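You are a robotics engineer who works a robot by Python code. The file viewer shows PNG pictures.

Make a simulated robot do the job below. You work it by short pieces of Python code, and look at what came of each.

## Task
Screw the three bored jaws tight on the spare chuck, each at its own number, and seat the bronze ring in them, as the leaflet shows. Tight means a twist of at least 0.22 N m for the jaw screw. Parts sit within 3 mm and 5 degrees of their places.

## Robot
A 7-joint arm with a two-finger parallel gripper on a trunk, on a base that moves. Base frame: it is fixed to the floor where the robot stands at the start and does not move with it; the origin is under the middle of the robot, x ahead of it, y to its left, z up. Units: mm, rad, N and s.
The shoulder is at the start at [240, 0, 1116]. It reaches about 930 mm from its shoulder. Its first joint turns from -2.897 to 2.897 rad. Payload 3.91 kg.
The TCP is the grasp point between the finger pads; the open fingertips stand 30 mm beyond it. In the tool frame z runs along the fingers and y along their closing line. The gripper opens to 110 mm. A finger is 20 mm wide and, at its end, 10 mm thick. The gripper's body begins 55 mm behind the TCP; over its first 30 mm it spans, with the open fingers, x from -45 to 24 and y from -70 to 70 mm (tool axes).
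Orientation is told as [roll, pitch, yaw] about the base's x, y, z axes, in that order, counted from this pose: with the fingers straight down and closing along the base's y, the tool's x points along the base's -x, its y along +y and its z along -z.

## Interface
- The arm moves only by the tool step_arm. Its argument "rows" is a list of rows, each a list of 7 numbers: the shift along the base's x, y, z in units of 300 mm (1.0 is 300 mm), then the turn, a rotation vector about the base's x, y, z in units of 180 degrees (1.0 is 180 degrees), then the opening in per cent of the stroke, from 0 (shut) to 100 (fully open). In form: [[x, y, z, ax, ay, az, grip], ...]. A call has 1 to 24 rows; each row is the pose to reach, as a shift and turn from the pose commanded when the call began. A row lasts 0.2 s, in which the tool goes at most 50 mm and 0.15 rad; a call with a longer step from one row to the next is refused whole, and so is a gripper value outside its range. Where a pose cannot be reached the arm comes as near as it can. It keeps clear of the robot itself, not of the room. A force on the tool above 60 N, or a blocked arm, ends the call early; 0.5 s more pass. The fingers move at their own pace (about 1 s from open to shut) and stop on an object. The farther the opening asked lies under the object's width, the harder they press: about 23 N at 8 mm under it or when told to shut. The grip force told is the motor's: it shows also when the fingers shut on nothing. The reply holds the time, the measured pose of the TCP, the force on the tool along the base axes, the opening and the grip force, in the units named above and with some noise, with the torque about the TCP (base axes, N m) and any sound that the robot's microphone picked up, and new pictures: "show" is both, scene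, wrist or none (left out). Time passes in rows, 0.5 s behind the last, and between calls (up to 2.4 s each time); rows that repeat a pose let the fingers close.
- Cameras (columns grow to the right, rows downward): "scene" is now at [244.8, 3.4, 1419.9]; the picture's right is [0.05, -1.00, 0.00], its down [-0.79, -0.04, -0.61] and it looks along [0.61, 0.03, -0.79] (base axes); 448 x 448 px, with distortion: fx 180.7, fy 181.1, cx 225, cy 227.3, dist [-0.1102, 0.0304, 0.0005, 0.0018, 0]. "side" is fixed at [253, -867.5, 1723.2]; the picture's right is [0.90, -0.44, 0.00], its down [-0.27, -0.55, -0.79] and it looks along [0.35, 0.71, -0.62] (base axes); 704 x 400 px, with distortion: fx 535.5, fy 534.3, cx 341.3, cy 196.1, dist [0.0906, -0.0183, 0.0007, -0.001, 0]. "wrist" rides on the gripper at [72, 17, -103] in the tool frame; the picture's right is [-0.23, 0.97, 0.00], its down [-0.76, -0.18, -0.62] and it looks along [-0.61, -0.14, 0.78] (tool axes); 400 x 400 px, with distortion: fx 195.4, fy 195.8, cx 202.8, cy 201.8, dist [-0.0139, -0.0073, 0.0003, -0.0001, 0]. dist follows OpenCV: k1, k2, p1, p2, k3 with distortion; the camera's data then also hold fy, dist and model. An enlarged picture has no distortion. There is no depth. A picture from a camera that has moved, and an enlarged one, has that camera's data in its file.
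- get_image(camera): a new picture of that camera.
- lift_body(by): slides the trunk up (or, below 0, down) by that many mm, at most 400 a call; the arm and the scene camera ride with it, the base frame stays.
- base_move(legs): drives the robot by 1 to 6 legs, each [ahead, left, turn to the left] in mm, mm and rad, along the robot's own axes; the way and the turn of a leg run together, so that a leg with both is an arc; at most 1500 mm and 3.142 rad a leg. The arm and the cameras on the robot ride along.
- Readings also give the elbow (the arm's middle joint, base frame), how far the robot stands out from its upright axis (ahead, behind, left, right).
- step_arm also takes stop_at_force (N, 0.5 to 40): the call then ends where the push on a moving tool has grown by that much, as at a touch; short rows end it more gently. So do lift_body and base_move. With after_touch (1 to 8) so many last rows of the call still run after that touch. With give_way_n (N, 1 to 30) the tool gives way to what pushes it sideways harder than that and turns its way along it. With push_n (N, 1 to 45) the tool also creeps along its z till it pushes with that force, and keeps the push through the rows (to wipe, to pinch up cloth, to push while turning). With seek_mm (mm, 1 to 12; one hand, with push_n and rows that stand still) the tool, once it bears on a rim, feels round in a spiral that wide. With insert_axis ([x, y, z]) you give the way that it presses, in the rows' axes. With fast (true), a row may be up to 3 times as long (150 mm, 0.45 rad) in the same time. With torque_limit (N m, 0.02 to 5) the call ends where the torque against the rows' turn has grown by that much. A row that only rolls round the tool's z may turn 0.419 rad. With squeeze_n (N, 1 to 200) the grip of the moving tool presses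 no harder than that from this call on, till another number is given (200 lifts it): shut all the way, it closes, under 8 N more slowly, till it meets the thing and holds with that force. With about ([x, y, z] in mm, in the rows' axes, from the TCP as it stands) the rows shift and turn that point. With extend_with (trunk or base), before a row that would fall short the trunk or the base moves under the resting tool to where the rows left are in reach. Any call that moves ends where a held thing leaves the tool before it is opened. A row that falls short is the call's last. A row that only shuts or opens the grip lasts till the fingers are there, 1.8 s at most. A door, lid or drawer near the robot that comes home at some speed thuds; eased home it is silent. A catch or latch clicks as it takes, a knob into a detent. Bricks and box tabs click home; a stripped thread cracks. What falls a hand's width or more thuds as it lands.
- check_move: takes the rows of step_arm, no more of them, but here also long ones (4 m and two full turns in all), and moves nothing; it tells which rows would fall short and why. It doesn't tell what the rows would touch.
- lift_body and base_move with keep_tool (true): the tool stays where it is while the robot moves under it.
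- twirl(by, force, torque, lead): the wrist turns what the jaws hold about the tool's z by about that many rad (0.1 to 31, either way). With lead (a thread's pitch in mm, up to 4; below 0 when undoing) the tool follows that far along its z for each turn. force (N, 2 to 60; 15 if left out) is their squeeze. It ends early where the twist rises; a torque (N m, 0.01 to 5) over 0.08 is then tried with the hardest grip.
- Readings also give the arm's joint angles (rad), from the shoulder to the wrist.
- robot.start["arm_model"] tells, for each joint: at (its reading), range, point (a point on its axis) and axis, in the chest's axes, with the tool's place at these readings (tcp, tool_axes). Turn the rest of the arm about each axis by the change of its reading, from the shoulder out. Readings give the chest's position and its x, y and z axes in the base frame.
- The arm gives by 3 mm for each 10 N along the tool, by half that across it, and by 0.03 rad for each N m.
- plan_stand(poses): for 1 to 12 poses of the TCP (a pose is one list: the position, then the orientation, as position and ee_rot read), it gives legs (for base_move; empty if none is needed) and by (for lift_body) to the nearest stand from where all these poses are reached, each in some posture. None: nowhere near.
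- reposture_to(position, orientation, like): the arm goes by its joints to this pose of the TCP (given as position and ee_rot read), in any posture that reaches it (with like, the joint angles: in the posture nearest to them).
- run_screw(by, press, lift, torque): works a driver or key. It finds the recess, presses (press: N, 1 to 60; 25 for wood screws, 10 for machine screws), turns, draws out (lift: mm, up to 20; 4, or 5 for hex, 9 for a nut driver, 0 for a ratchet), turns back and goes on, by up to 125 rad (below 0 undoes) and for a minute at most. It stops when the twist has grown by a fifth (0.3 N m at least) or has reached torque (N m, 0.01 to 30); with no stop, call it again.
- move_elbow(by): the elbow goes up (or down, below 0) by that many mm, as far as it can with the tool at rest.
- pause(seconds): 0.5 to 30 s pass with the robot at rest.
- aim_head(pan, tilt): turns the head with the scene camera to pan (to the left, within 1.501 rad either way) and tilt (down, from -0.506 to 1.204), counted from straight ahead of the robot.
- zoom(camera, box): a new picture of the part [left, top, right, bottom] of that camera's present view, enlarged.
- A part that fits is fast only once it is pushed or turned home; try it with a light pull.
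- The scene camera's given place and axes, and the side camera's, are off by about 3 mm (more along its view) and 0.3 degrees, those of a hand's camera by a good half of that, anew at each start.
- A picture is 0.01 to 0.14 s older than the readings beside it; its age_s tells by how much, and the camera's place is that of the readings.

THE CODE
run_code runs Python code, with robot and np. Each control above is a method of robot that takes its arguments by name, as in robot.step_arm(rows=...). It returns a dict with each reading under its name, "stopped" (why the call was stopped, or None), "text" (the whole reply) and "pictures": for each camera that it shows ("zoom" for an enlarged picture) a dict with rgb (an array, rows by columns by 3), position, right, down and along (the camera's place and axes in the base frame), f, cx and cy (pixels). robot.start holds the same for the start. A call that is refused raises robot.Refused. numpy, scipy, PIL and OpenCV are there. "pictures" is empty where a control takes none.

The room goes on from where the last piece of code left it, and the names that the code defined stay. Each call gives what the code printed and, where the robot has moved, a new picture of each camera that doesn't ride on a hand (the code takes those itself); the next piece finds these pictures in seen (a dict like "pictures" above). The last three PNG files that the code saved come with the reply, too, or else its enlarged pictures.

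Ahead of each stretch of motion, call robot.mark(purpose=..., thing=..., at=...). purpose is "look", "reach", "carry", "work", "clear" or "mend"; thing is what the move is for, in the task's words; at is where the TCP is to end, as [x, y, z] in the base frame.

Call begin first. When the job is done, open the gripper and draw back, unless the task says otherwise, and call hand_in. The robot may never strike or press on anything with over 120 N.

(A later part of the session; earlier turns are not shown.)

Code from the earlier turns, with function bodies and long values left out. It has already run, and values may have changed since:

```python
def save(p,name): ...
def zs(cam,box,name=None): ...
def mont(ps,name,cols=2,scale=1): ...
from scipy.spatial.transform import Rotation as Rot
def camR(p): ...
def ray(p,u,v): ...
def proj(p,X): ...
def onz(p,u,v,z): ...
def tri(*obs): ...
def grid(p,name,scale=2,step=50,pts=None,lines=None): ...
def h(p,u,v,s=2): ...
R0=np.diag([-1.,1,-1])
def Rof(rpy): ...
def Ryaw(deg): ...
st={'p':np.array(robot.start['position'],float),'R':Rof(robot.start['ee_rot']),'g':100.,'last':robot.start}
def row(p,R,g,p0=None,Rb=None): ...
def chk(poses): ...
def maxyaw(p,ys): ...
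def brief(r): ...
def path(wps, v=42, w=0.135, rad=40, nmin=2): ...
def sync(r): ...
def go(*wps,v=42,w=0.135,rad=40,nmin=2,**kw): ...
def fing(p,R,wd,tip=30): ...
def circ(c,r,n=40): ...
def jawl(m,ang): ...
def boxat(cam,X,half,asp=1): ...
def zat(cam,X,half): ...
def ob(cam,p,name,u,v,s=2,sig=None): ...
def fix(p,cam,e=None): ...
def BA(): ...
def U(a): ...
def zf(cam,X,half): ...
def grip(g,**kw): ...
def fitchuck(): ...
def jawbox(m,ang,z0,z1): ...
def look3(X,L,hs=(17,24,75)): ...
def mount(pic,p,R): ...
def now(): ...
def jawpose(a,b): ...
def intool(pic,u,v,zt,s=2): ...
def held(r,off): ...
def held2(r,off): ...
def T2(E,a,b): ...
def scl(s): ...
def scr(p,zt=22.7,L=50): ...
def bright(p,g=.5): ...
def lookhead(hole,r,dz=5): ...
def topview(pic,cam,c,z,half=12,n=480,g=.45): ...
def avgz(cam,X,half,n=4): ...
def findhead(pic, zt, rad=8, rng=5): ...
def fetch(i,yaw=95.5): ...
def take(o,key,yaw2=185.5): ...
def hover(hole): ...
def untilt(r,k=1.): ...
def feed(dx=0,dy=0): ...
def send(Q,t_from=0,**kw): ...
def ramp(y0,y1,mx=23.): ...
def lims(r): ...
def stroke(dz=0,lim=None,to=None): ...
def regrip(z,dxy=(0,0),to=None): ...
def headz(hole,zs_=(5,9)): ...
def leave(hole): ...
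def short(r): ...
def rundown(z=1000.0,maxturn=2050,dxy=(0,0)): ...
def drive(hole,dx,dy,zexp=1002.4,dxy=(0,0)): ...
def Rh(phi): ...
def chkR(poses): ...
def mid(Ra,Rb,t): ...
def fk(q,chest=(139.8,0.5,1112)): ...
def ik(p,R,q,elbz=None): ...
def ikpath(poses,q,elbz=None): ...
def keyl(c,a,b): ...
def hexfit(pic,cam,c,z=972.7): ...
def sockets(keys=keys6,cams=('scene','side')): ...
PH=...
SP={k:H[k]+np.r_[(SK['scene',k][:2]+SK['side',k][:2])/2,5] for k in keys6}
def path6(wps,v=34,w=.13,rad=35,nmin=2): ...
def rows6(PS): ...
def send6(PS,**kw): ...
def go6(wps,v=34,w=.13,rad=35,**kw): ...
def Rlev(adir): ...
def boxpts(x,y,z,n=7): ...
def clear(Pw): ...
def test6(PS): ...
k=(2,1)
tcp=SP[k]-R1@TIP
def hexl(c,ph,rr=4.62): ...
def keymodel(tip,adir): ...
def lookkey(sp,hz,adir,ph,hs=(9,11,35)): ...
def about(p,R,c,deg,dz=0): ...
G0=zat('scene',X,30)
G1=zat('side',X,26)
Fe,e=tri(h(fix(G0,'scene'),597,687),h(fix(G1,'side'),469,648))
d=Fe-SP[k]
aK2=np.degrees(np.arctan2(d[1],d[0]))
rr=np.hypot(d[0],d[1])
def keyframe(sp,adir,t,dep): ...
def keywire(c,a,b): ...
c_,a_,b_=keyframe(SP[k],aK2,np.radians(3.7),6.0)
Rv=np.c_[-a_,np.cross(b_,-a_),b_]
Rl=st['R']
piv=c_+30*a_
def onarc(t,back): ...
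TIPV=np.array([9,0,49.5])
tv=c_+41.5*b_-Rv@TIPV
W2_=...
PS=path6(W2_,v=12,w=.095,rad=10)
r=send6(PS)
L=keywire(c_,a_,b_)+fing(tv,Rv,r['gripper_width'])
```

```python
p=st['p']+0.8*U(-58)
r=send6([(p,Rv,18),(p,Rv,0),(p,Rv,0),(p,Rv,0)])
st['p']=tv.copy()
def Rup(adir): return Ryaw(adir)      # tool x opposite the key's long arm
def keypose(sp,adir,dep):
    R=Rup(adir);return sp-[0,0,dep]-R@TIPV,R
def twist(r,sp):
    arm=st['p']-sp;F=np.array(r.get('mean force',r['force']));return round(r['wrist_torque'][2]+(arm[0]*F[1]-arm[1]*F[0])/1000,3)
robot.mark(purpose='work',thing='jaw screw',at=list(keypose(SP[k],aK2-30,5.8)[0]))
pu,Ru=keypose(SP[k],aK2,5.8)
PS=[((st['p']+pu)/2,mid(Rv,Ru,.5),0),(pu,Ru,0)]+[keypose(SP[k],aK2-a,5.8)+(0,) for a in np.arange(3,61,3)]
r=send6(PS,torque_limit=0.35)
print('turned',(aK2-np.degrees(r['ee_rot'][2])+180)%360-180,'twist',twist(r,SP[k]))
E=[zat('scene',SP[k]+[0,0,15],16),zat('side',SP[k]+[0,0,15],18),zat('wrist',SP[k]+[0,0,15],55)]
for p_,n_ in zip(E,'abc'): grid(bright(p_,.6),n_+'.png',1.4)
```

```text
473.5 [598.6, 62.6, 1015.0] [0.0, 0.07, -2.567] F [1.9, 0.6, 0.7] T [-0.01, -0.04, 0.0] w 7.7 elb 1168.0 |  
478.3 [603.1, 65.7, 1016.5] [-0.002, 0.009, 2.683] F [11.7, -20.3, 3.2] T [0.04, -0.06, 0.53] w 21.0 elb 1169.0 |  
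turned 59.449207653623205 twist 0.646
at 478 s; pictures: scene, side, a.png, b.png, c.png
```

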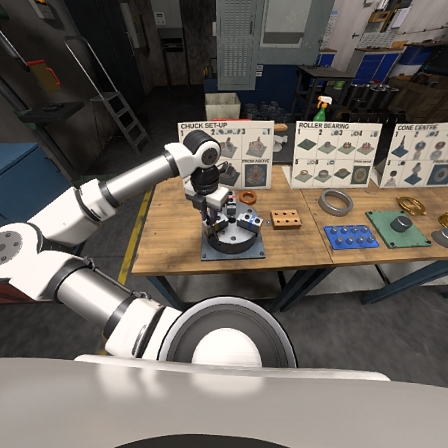

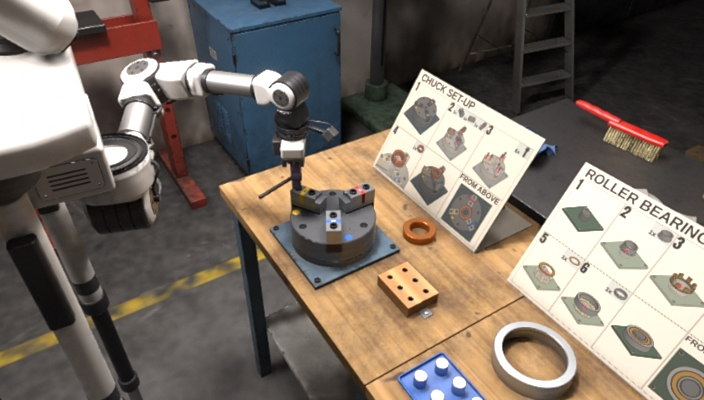

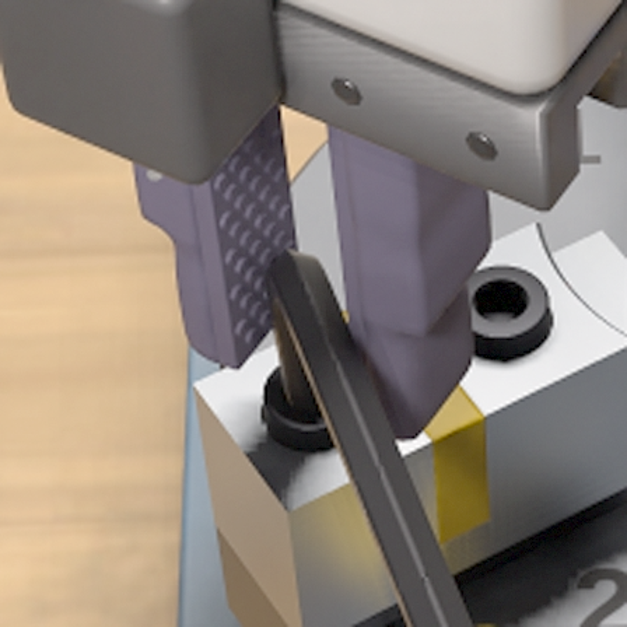

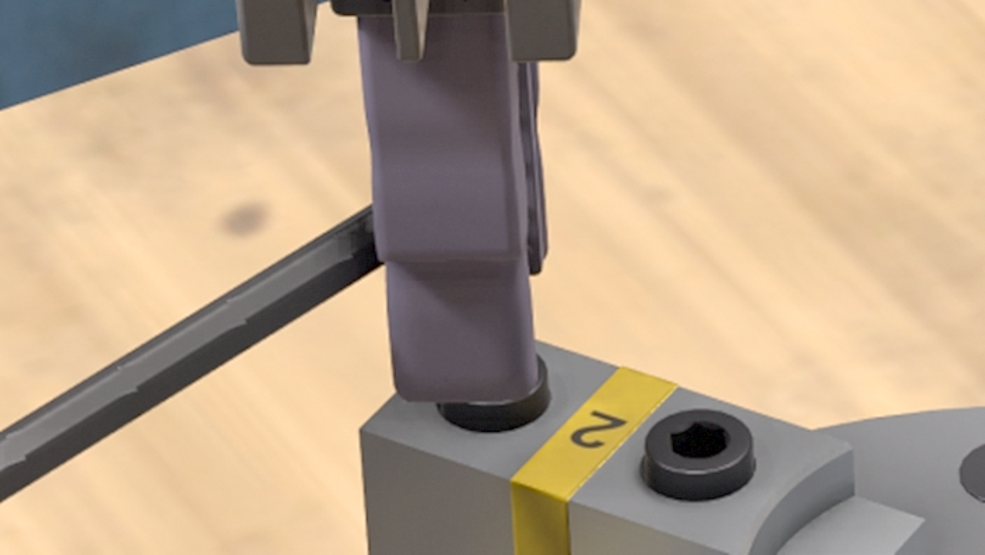

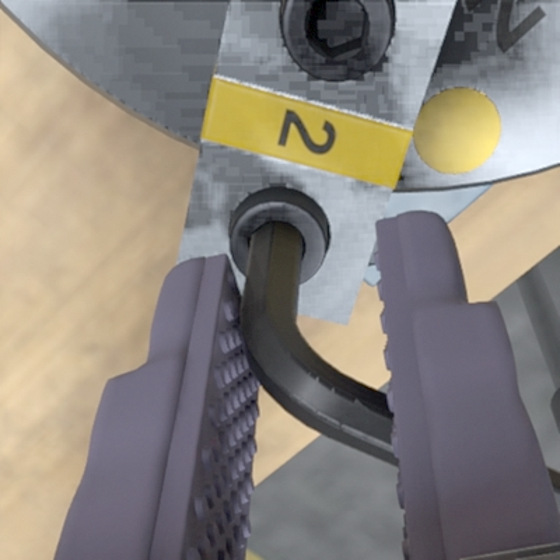

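```python
print(r['text'])
X=SP[k]+60*U(-160)+[0,0,32]
G0=zat('scene',X,30);G1=zat('side',X,26)
grid(bright(G0,.6),'a.png',2);grid(bright(G1,.6),'b.png',2)
```

```text
clock: 478.3
position: [603.1, 65.7, 1016.5]
ee_rot: [-0.002, 0.009, 2.683]
force: [11.7, -20.3, 3.2]
wrist_torque: [0.04, -0.06, 0.53]
gripper_width: 21.0
grip_force: 23.2
joint angles: [-1.314, 1.712, 1.311, 2.217, 1.304, 1.679, -0.478]
elbow: [361.2, 334.8, 1169.0]
joints allow a turn about the tool's z of: [3.491, -2.269]
trunk travel left (down, up): [-625.0, 58.0]
robot x, y, heading: [-0.5, -0.9, -0.002]
stands out: [687.0, 340.0, 402.0, 340.0]
chest position: [140.2, -2.4, 1109.3]
chest axes: [[1.0, -0.0003, -0.0007], [0.0003, 1.0, 0.0016], [0.0007, -0.0016, 1.0]]
head pan, tilt: [0.045, 0.913]
at 478 s; pictures: a.png, b.png
```

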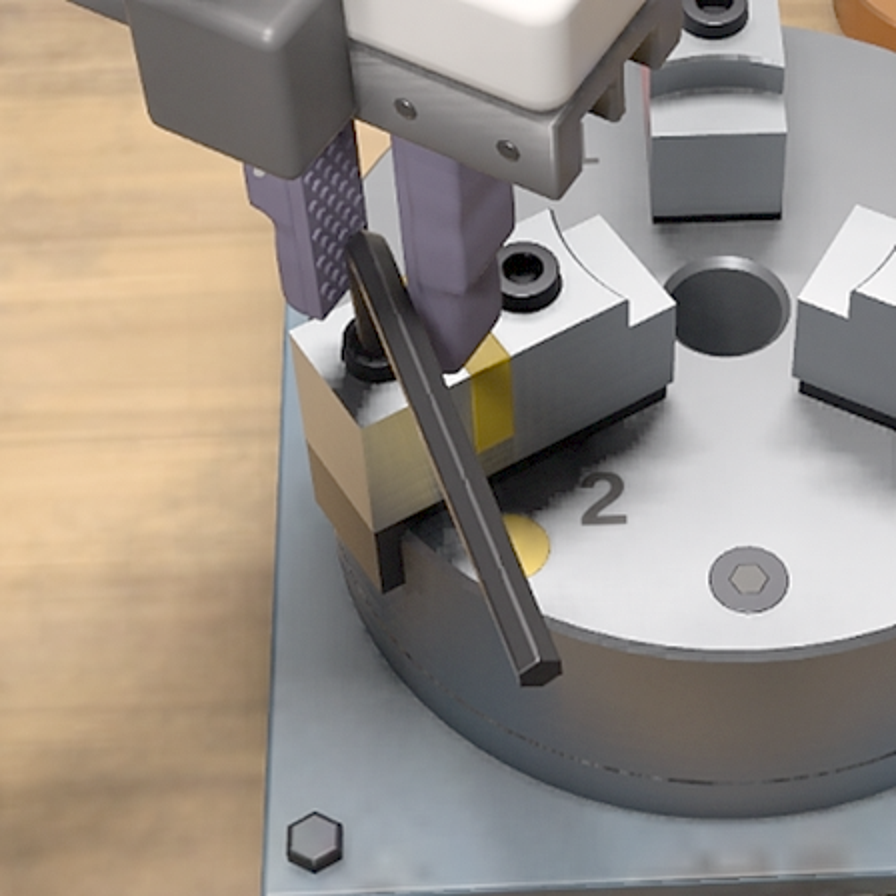

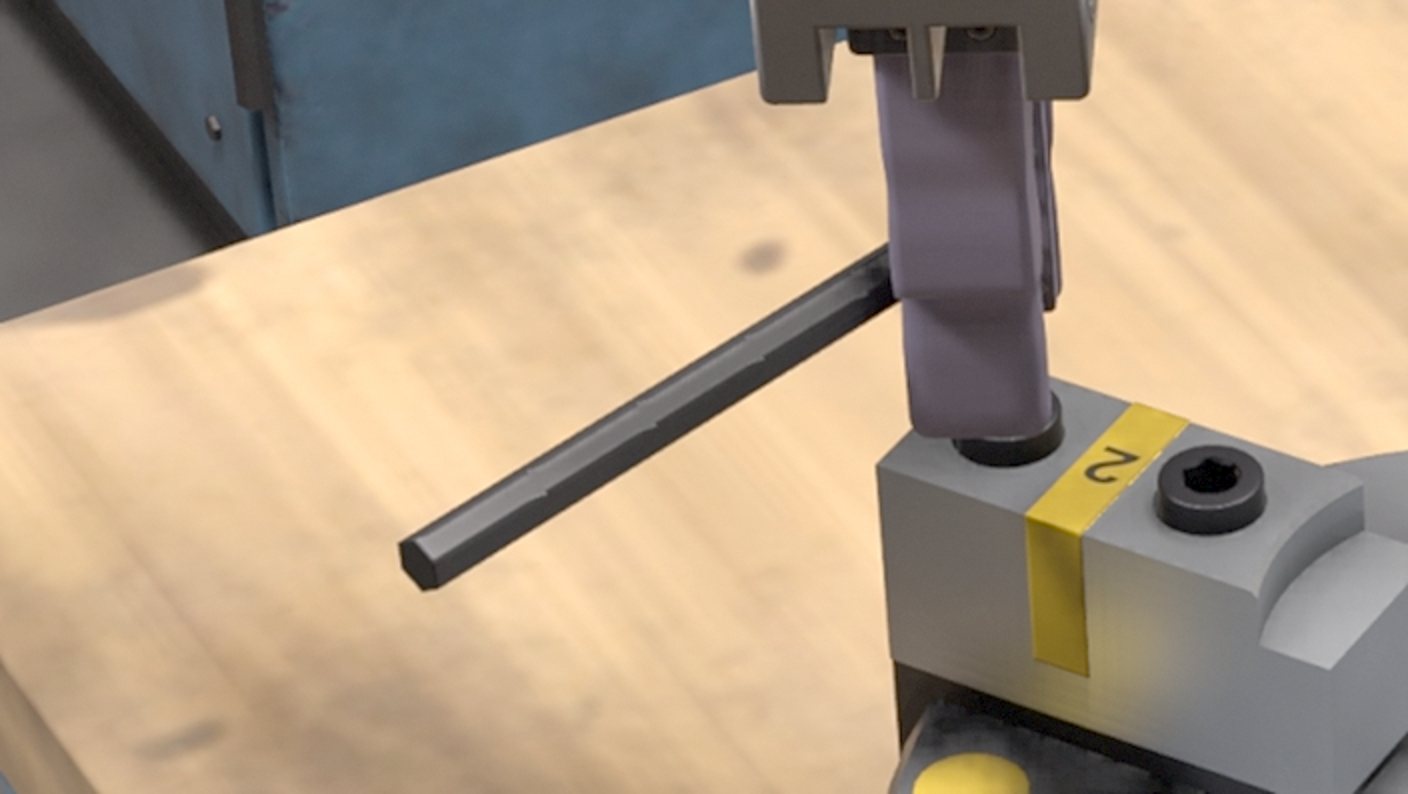

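```python
Fe,e=tri(h(fix(G0,'scene'),540,676),h(fix(G1,'side'),420,565));d=Fe-SP[k];aK3=np.degrees(np.arctan2(d[1],d[0]));print(Fe,e,aK3,np.hypot(d[0],d[1]),d[2])
robot.mark(purpose='mend',thing='hex key',at=list(keypose(SP[k],aK3+2,5.8)[0]))
r=send6([keypose(SP[k],a,5.8)+(0,) for a in list(np.linspace(aK2-60,aK3+2,9)[1:])+[aK3+2]*2])
print('twist',twist(r,SP[k]))
X=SP[k]+60*U(-160)+[0,0,32]
L=keywire(*keyframe(SP[k],aK3+2,0,5.8))
G0=zat('scene',X,30);G1=zat('side',X,26)
grid(bright(fix(G0,'scene'),.6),'a.png',1.6,lines=L);grid(bright(fix(G1,'side'),.6),'b.png',1.6,lines=L)
grid(bright(zat('wrist',SP[k]+[0,0,15],55),.6),'c.png',1.4)
```

```text
[ 501.46   27.63 1009.19] 0.3938761973340687 -158.48875529562744 114.69982194836177 36.489898003407916
480.3 [599.5, 65.8, 1016.3] [-0.005, 0.01, -2.734] F [3.2, 2.0, -0.4] T [0.11, -0.09, 0.04] w 7.9 elb 1206.8 |  
twist 0.036
at 480 s; pictures: scene, side, a.png, b.png, c.png
```

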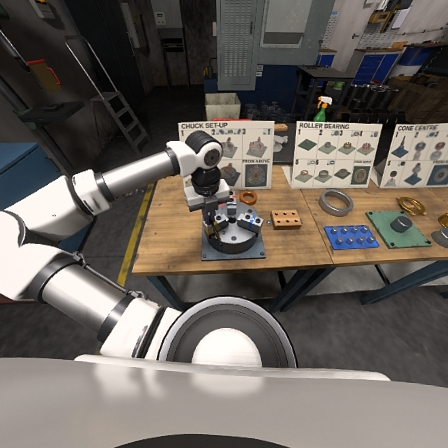

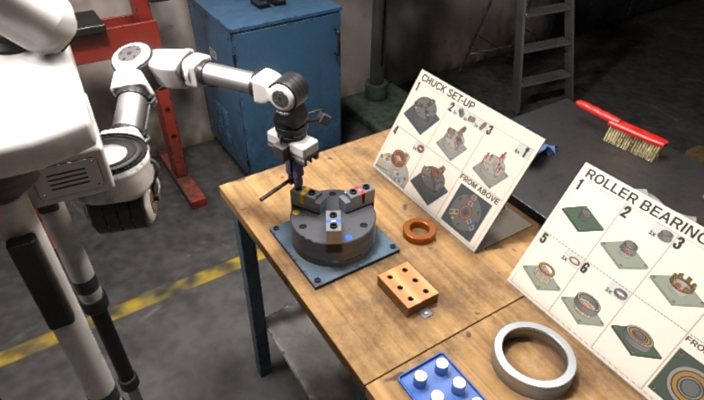

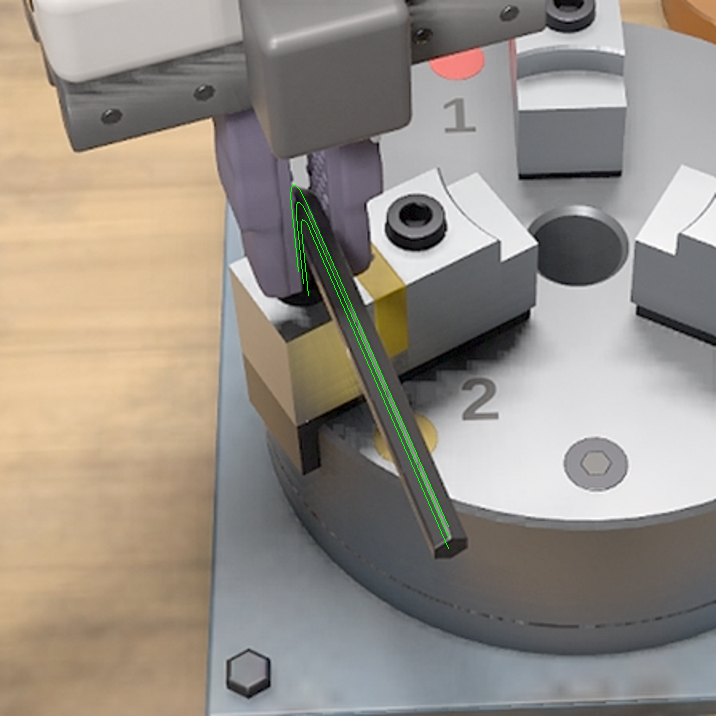

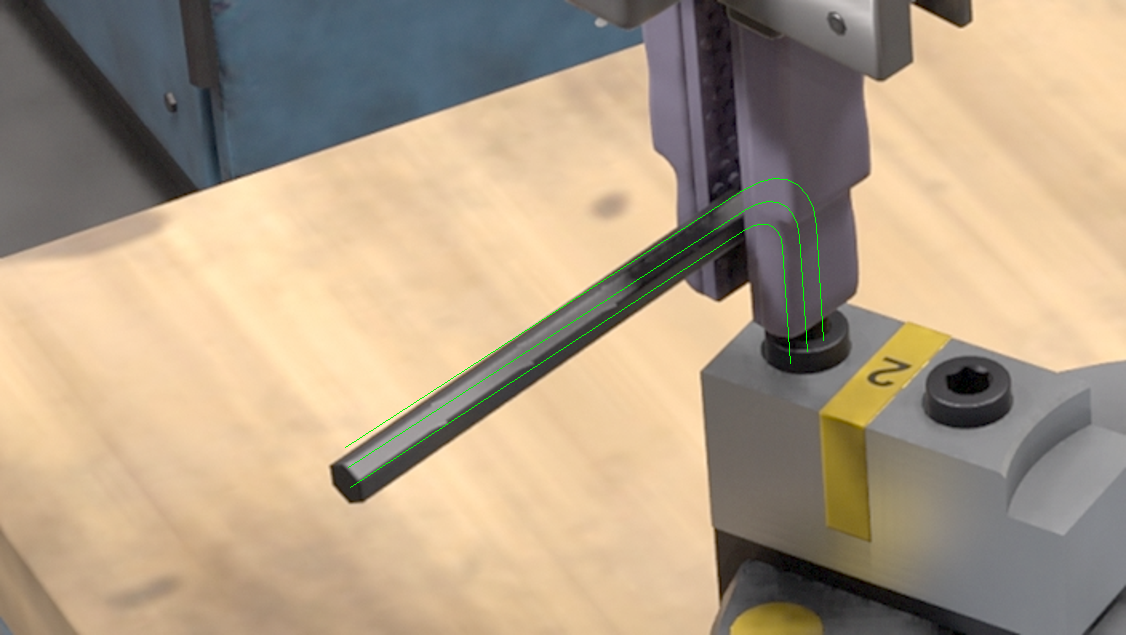

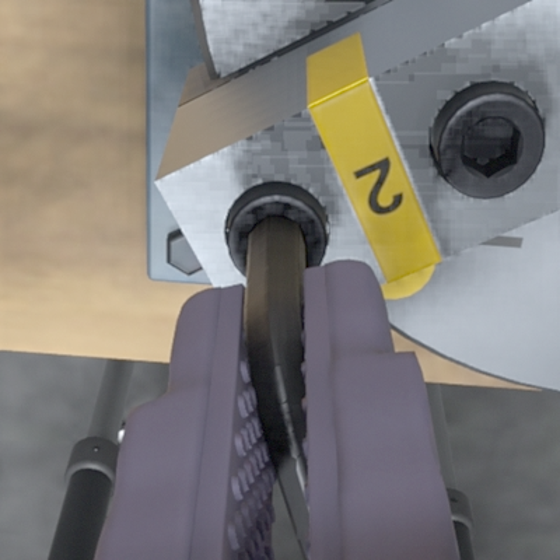

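```python
c_,a_,b_=keyframe(SP[k],aK3+2,np.radians(1.3),5.8)
st['R']=np.c_[-a_,np.cross(b_,-a_),b_];st['p']=c_+41.5*b_-st['R']@TIPV-[.4,.3,0]
cur={'k':k,'a':aK3+2}
def hop(k2,adir,hz=4):
    sp0=SP[cur['k']];sp=SP[k2]
    robot.mark(purpose='carry',thing='hex key',at=list(keypose(sp,adir,5.8)[0]))
    r=go6([(st['p']+[0,0,22],st['R'],0),keypose(sp,adir,-18)+(0,),keypose(sp,adir,-hz)+(0,)],v=22,w=.12,rad=9)
    cur.update(k=k2,a=adir,hz=hz)
    return lookhov()
def lookhov():
    sp=SP[cur['k']];hz=cur['hz']
    E=[zat('scene',sp+[0,0,hz+5],8),zat('side',sp+[0,0,hz+5],9),zat('wrist',sp+[0,0,hz+5],30)]
    L=[hexl(sp,PH[cur['k']]),hexl(sp+[0,0,hz],cur['a'])]
    for p_,c_,n_ in zip(E,('scene','side','wrist'),'abc'): grid(bright(fix(p_,c_),.5),n_+'.png',1.6 if c_!='side' else 1.3,lines=L)
    return E
E=hop((1,0),PH[1,0]-180)
```

```text
482.5 [707.9, -2.8, 1025.2] [0.003, -0.019, -2.692] F [0.0, -0.2, -0.8] T [0.02, -0.02, 0.06] w 7.9 elb 1213.8 |
at 483 s; pictures: scene, side, a.png, b.png, c.png
```

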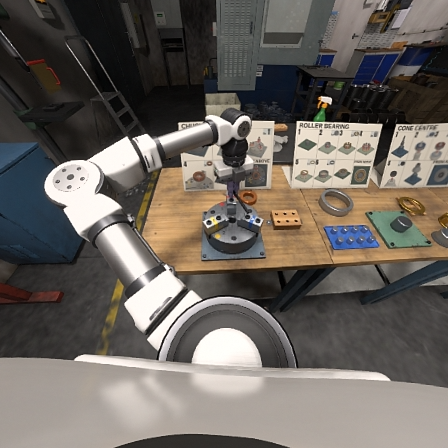

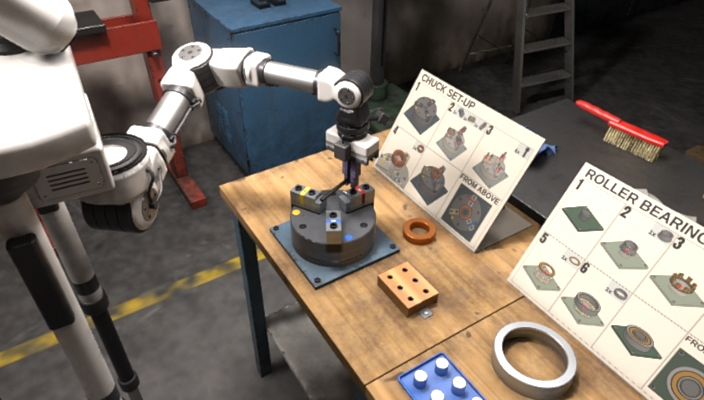

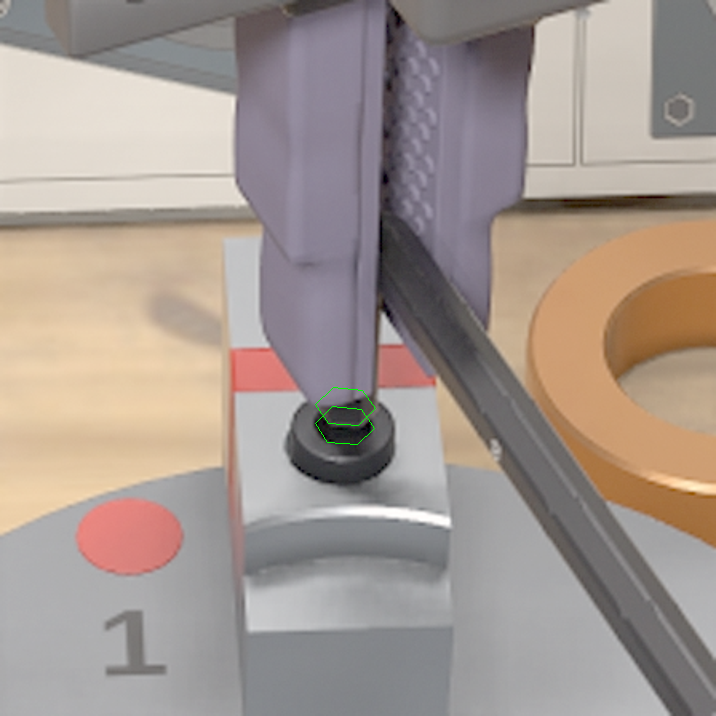

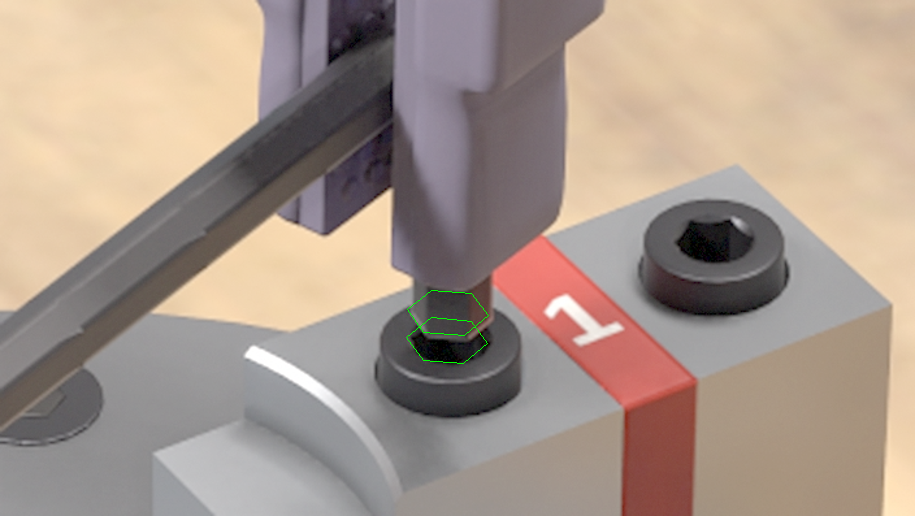

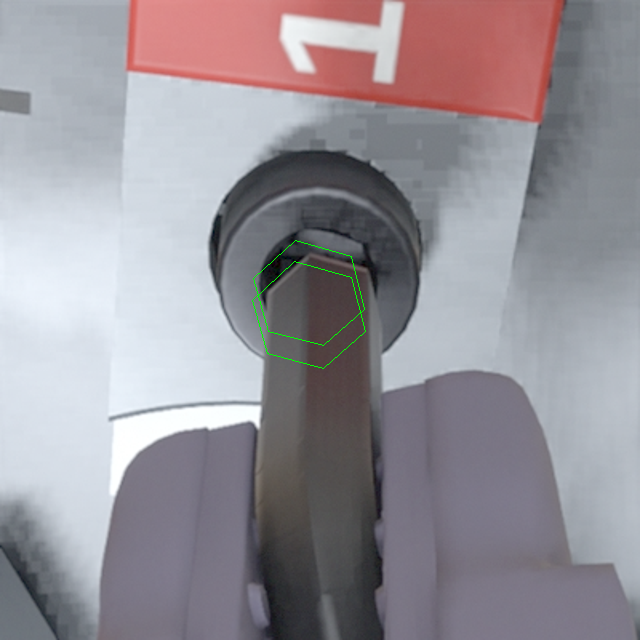

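```python
def sink(dx,dy,dep=5.5):
    sp=SP[cur['k']]+[dx,dy,0];a=cur['a'];cur['sp']=sp
    robot.mark(purpose='work',thing='jaw screw',at=list(keypose(sp,a,dep)[0]))
    seq=[(0,-2.5),(0,-1),(0,0.5),(1.5,1.5),(0,2.3),(-1.5,3.1),(0,4),(0,5),(0,dep),(0,dep)]
    r=send6([keypose(sp,a+da,d)+(0,) for da,d in seq],stop_at_force=9)
    z=(r['position'][2]+now()[0][2])/2;print('depth',round(sp[2]+49.5-z,1))
    return r
r=sink(0,0.55)
cur['hz']=-5.5;E=lookhov()
```

```text
484.8 [707.5, -3.3, 1022.5] [0.004, -0.017, -2.69] F [0.3, 0.2, 3.0] T [0.02, 0.02, 0.0] w 7.9 elb 1212.2 | stopped in row 9: the force on the tool changed by as much as was aske 
depth -0.5
at 485 s; pictures: scene, side, a.png, b.png, c.png
```

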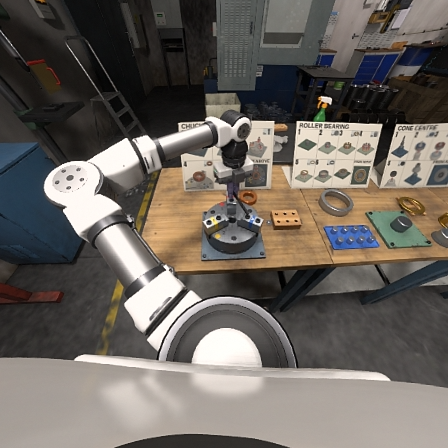

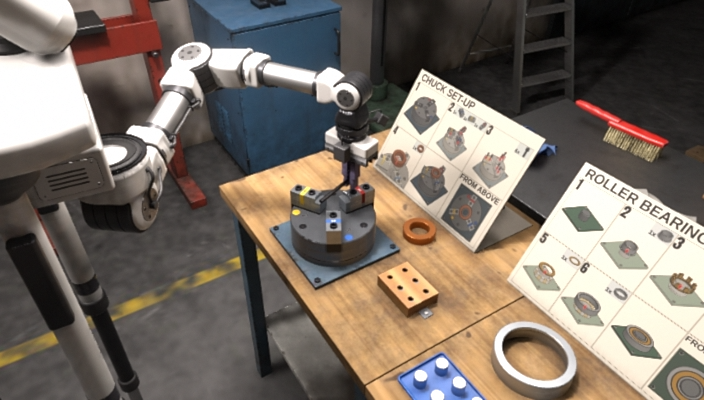

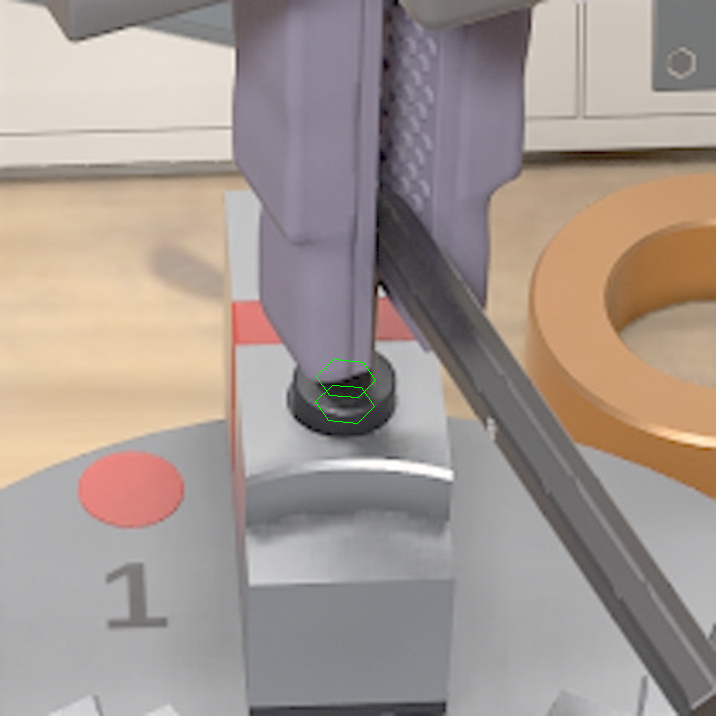

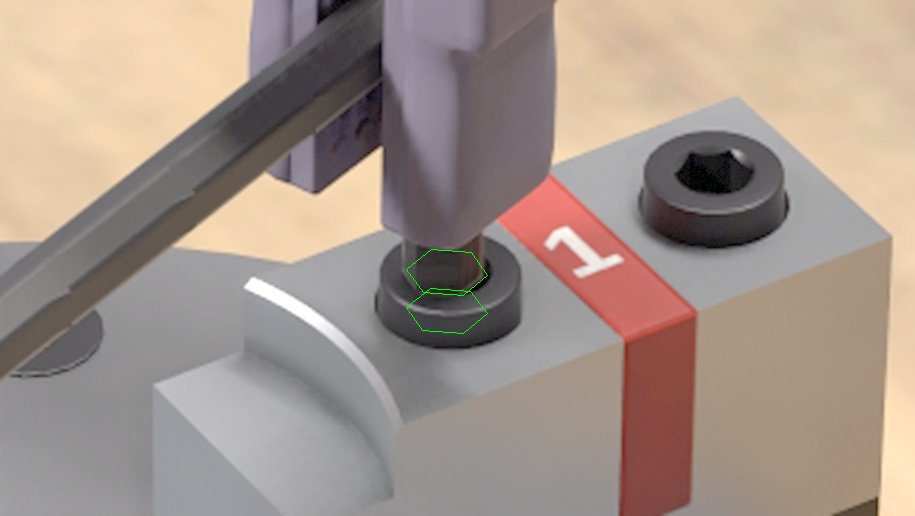

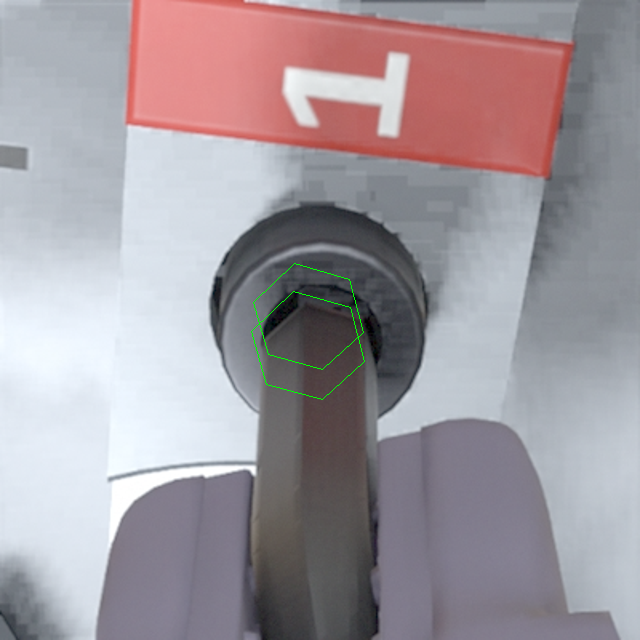

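```python
def resink(dx,dy,d0,dep=5.5):
    sp0=cur['sp'];a=cur['a'];st['p'],st['R']=keypose(sp0,a,d0)
    sp=sp0+[dx,dy,0];cur['sp']=sp
    seq=[(0,d0-.3),(0,d0),(1.5,d0+.4),(-1.5,d0+.9),(0,d0+1.6),(0,d0+2.6),(0,dep-.8),(0,dep),(0,dep)]
    r=send6([keypose(sp,a+da,d)+(0,) for da,d in seq],stop_at_force=7)
    z=(r['position'][2]+now()[0][2])/2;print('depth',round(sp[2]+49.5-z,1))
    return r
r=resink(1.0,0.45,0.6)
E=lookhov()
```

```text
486.7 [709.3, -2.0, 1022.3] [0.001, -0.023, -2.69] F [-1.1, 0.2, 0.3] T [0.05, -0.02, 0.01] w 7.9 elb 1216.1 | stopped in row 7: the force on the tool changed by as much as was aske 
depth -0.4
at 487 s; pictures: scene, side, a.png, b.png, c.png
```

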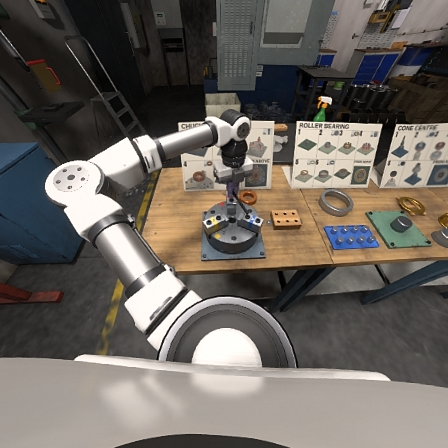

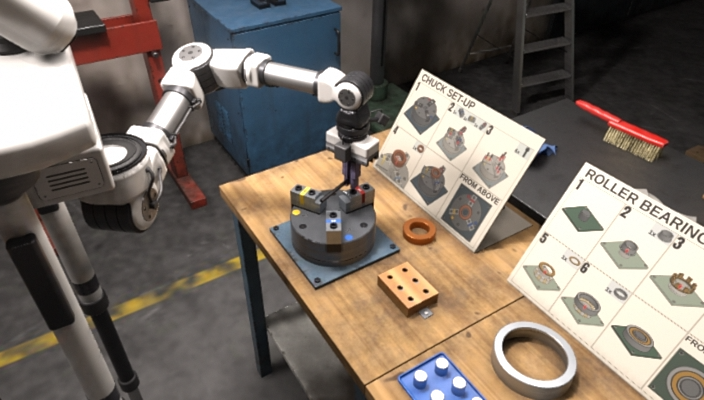

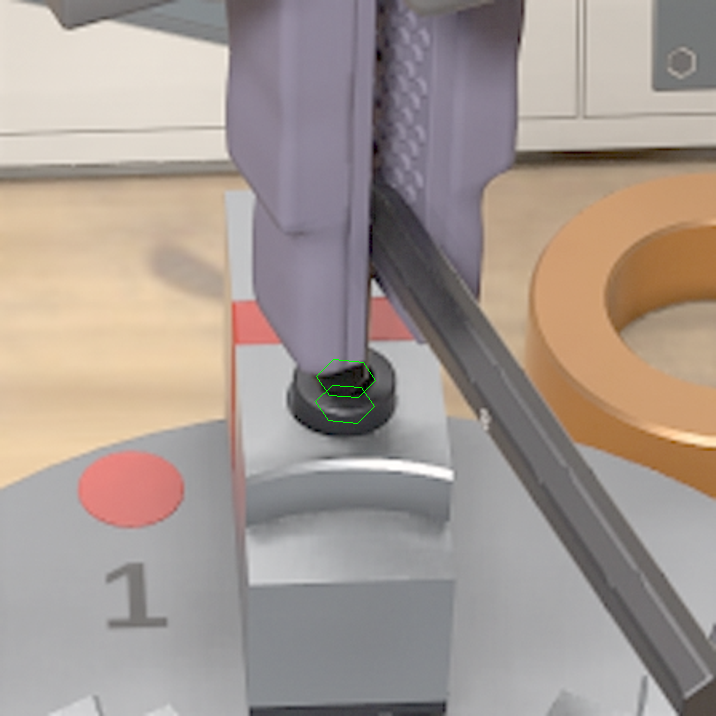

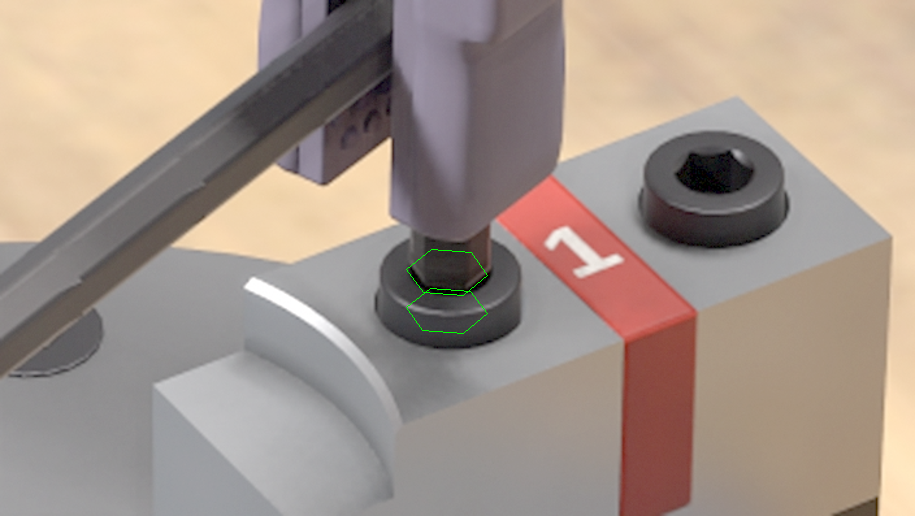

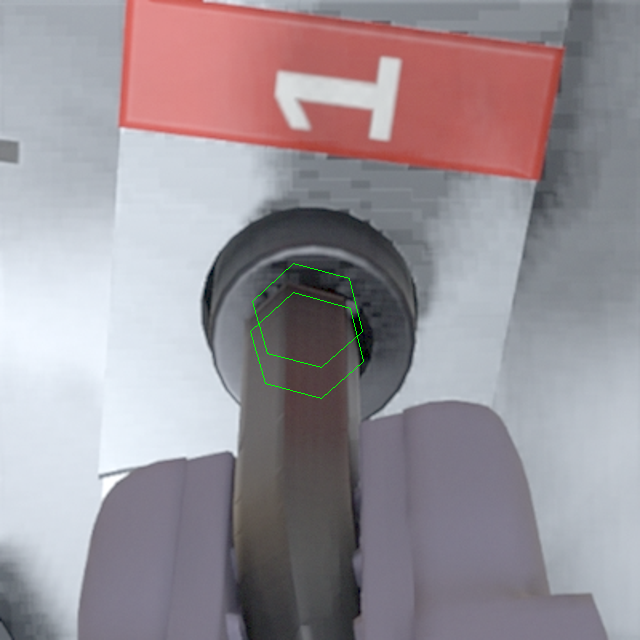

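```python
def seek(n=6,w=2):
    r=robot.step_arm(rows=[[0,0,0,0,0,0,0]]*3,push_n=n,seek_mm=w);st['last']=r;brief(r)
    z=(r['position'][2]+now()[0][2])/2;print('depth',round(SP[cur['k']][2]+49.5-z,1));return r
r=seek()
E=lookhov()
```

```text
clock:490.3 | position:[708.5, -2.5, 1014.4] | ee_rot:[0.01, -0.024, -2.689] | force:[0.4, 0.6, 0.3] | wrist_torque:[0.01, 0.0, 0.05] | gripper_width:7.9 | grip_force:23.0 | stopped: stopped in row 3: it sank and bears again, or is held from two sides; the commanded pose is now the measured one
    {'mean force': [0.08, -0.15, 4.7], "joints allow a turn about the tool's z of": [4.363, -1.745], 'the tool went since the first touch': [-0.7, -0.5, -5.9], 'stopped in row 3': 'it sank and bears again, or is held from two sides; the commanded pose is now the measured one'}
depth 7.3
at 490 s; pictures: scene, side, a.png, b.png, c.png
```

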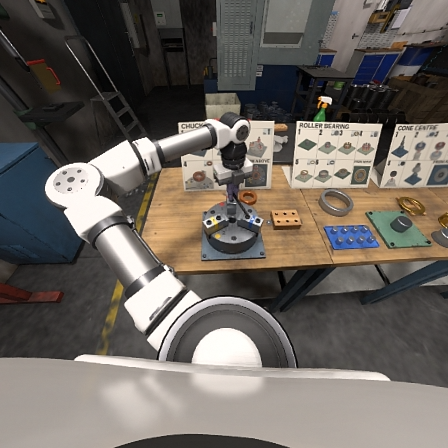

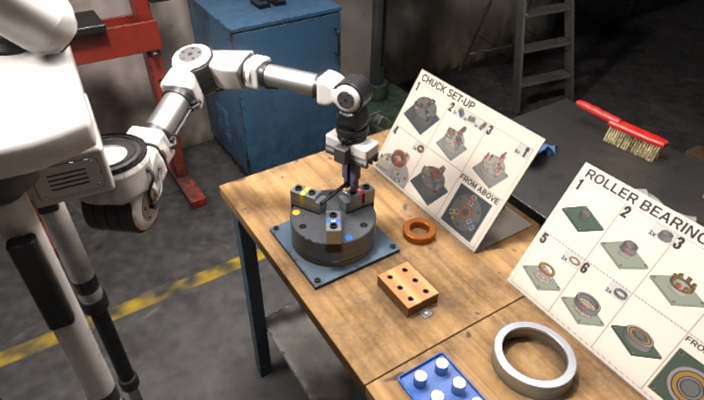

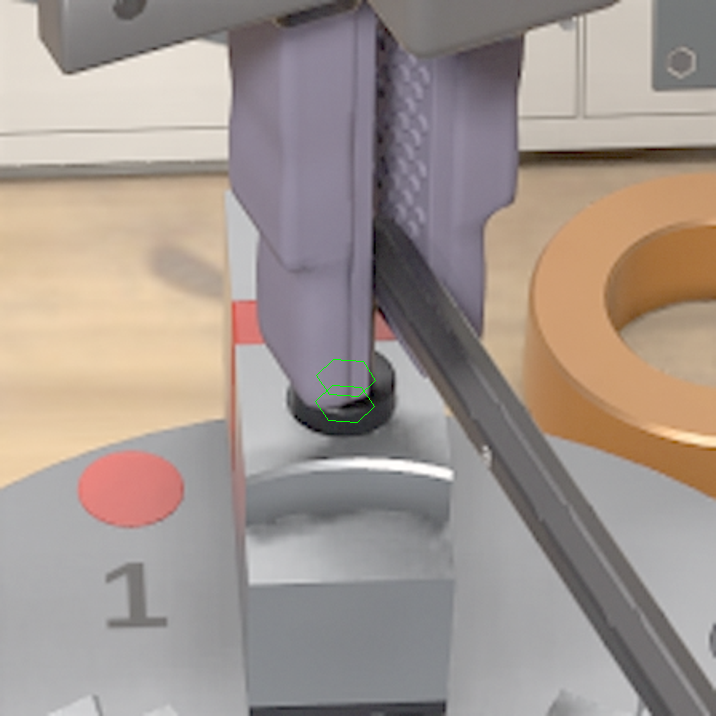

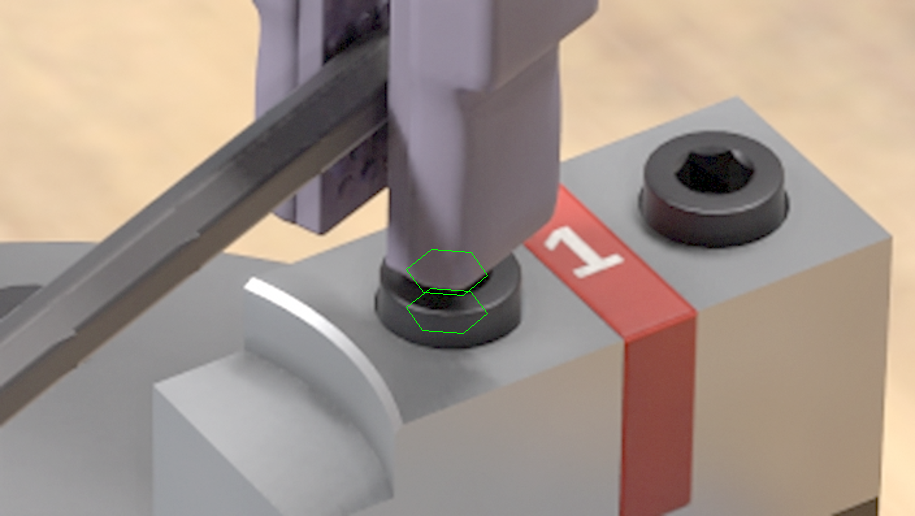

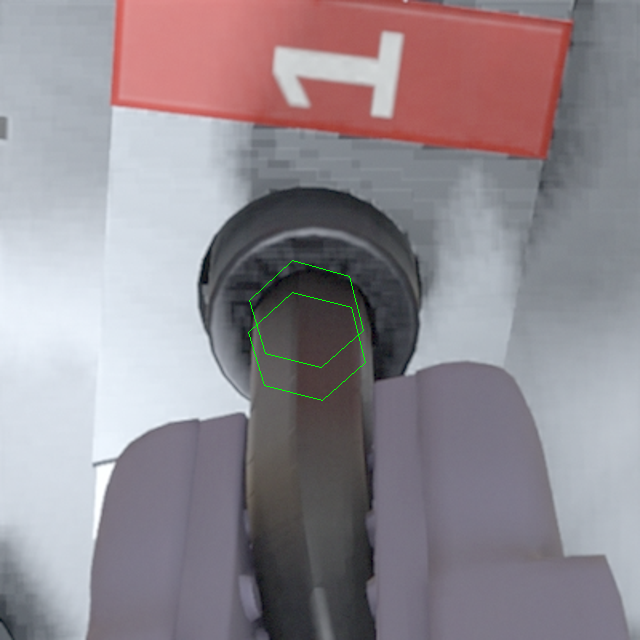

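```python
LOG={(2,1):0.6}
def tighten(lim=0.36,mx=21):
    sp=SP[cur['k']];a=cur['a'];st['p'],st['R']=keypose(sp,a,5.9)
    y0=np.degrees(st['last']['ee_rot'][2])
    r=send6([keypose(sp,a-d,5.9)+(0,) for d in np.arange(1.5,mx+.1,1.5)],torque_limit=lim)
    t=(y0-np.degrees(r['ee_rot'][2])+180)%360-180;cur['a']=a-t
    st['p'],st['R']=keypose(sp,cur['a'],5.9)
    print('turned',round(t,1),'twist now',twist(r,sp));return r
r=tighten()
```

```text
491.8 [708.6, -2.2, 1014.4] [0.002, -0.023, -2.775] F [1.8, -0.1, -0.2] T [0.05, 0.07, 0.21] w 7.5 elb 1211.0 | stopped in row 5: the torque grew by the amount asked; the commanded p 
turned 4.9 twist now 0.217
at 492 s; pictures: scene, side
```

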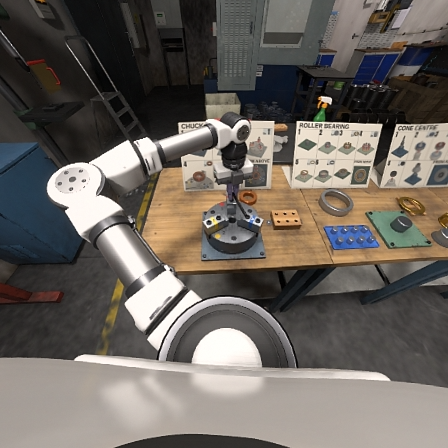

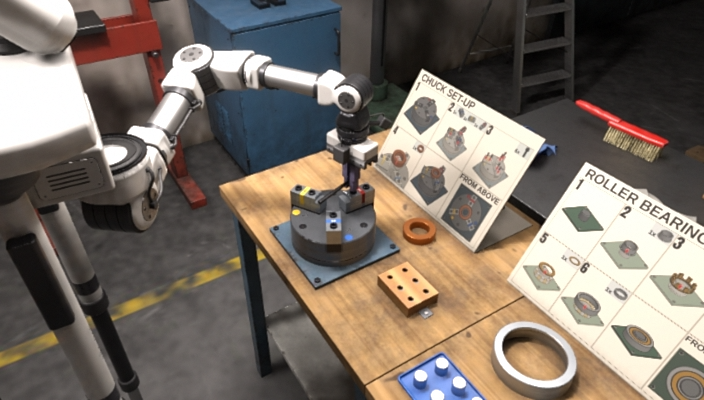

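```python
def turnhold(deg,step=1.5):
    sp=SP[cur['k']];a=cur['a'];st['p'],st['R']=keypose(sp,a,5.9)
    ds=list(np.linspace(0,deg,int(np.ceil(deg/step))+1)[1:])+[deg]*2
    r=send6([keypose(sp,a-d,5.9)+(0,) for d in ds]);cur['a']=a-deg
    t=twist(r,sp);LOG[cur['k']]=t;print('steady twist',t,'width',r['gripper_width']);return r
r=turnhold(3)
```

```text
492.7 [708.4, -2.1, 1014.4] [0.003, -0.024, -2.821] F [0.4, -0.8, 0.4] T [0.16, 0.15, 0.43] w 8.1 elb 1207.4 |  
steady twist 0.435 width 8.1
at 493 s; pictures: scene, side
```

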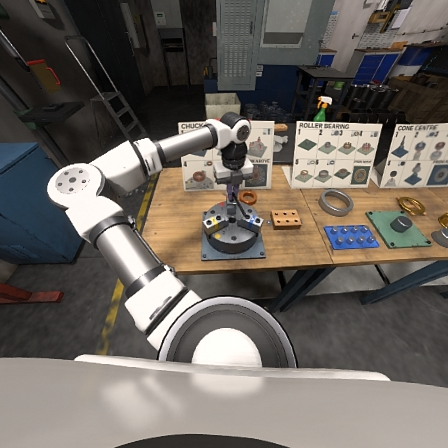

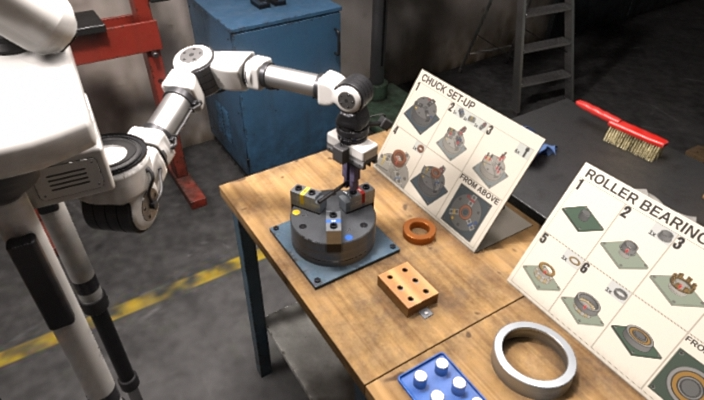

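```python
def hop(k2,adir,hz=3,back=4):
    sp0=SP[cur['k']];sp=SP[k2];a=cur['a']
    robot.mark(purpose='carry',thing='hex key',at=list(keypose(sp,adir,5.8)[0]))
    pre=[keypose(sp0,a+back,5.9)+(0,)]*2
    p0,R0_=st['p'],st['R'];st['p'],st['R']=pre[-1][:2]
    PS=path6([(st['p']+[0,0,22],st['R'],0),keypose(sp,adir,-16)+(0,),keypose(sp,adir,-hz)+(0,)],v=20,w=.12,rad=8)
    st['p'],st['R']=p0,R0_
    r=send6(pre+PS)
    cur.update(k=k2,a=adir,hz=hz)
    return lookhov()
E=hop((1,1),PH[1,1]-180)
```

```text
494.5 [745.1, -2.0, 1025.3] [0.01, -0.025, -2.497] F [-0.5, 0.5, -0.6] T [0.0, -0.03, -0.01] w 7.7 elb 1218.2 |
at 495 s; pictures: scene, side, a.png, b.png, c.png
```

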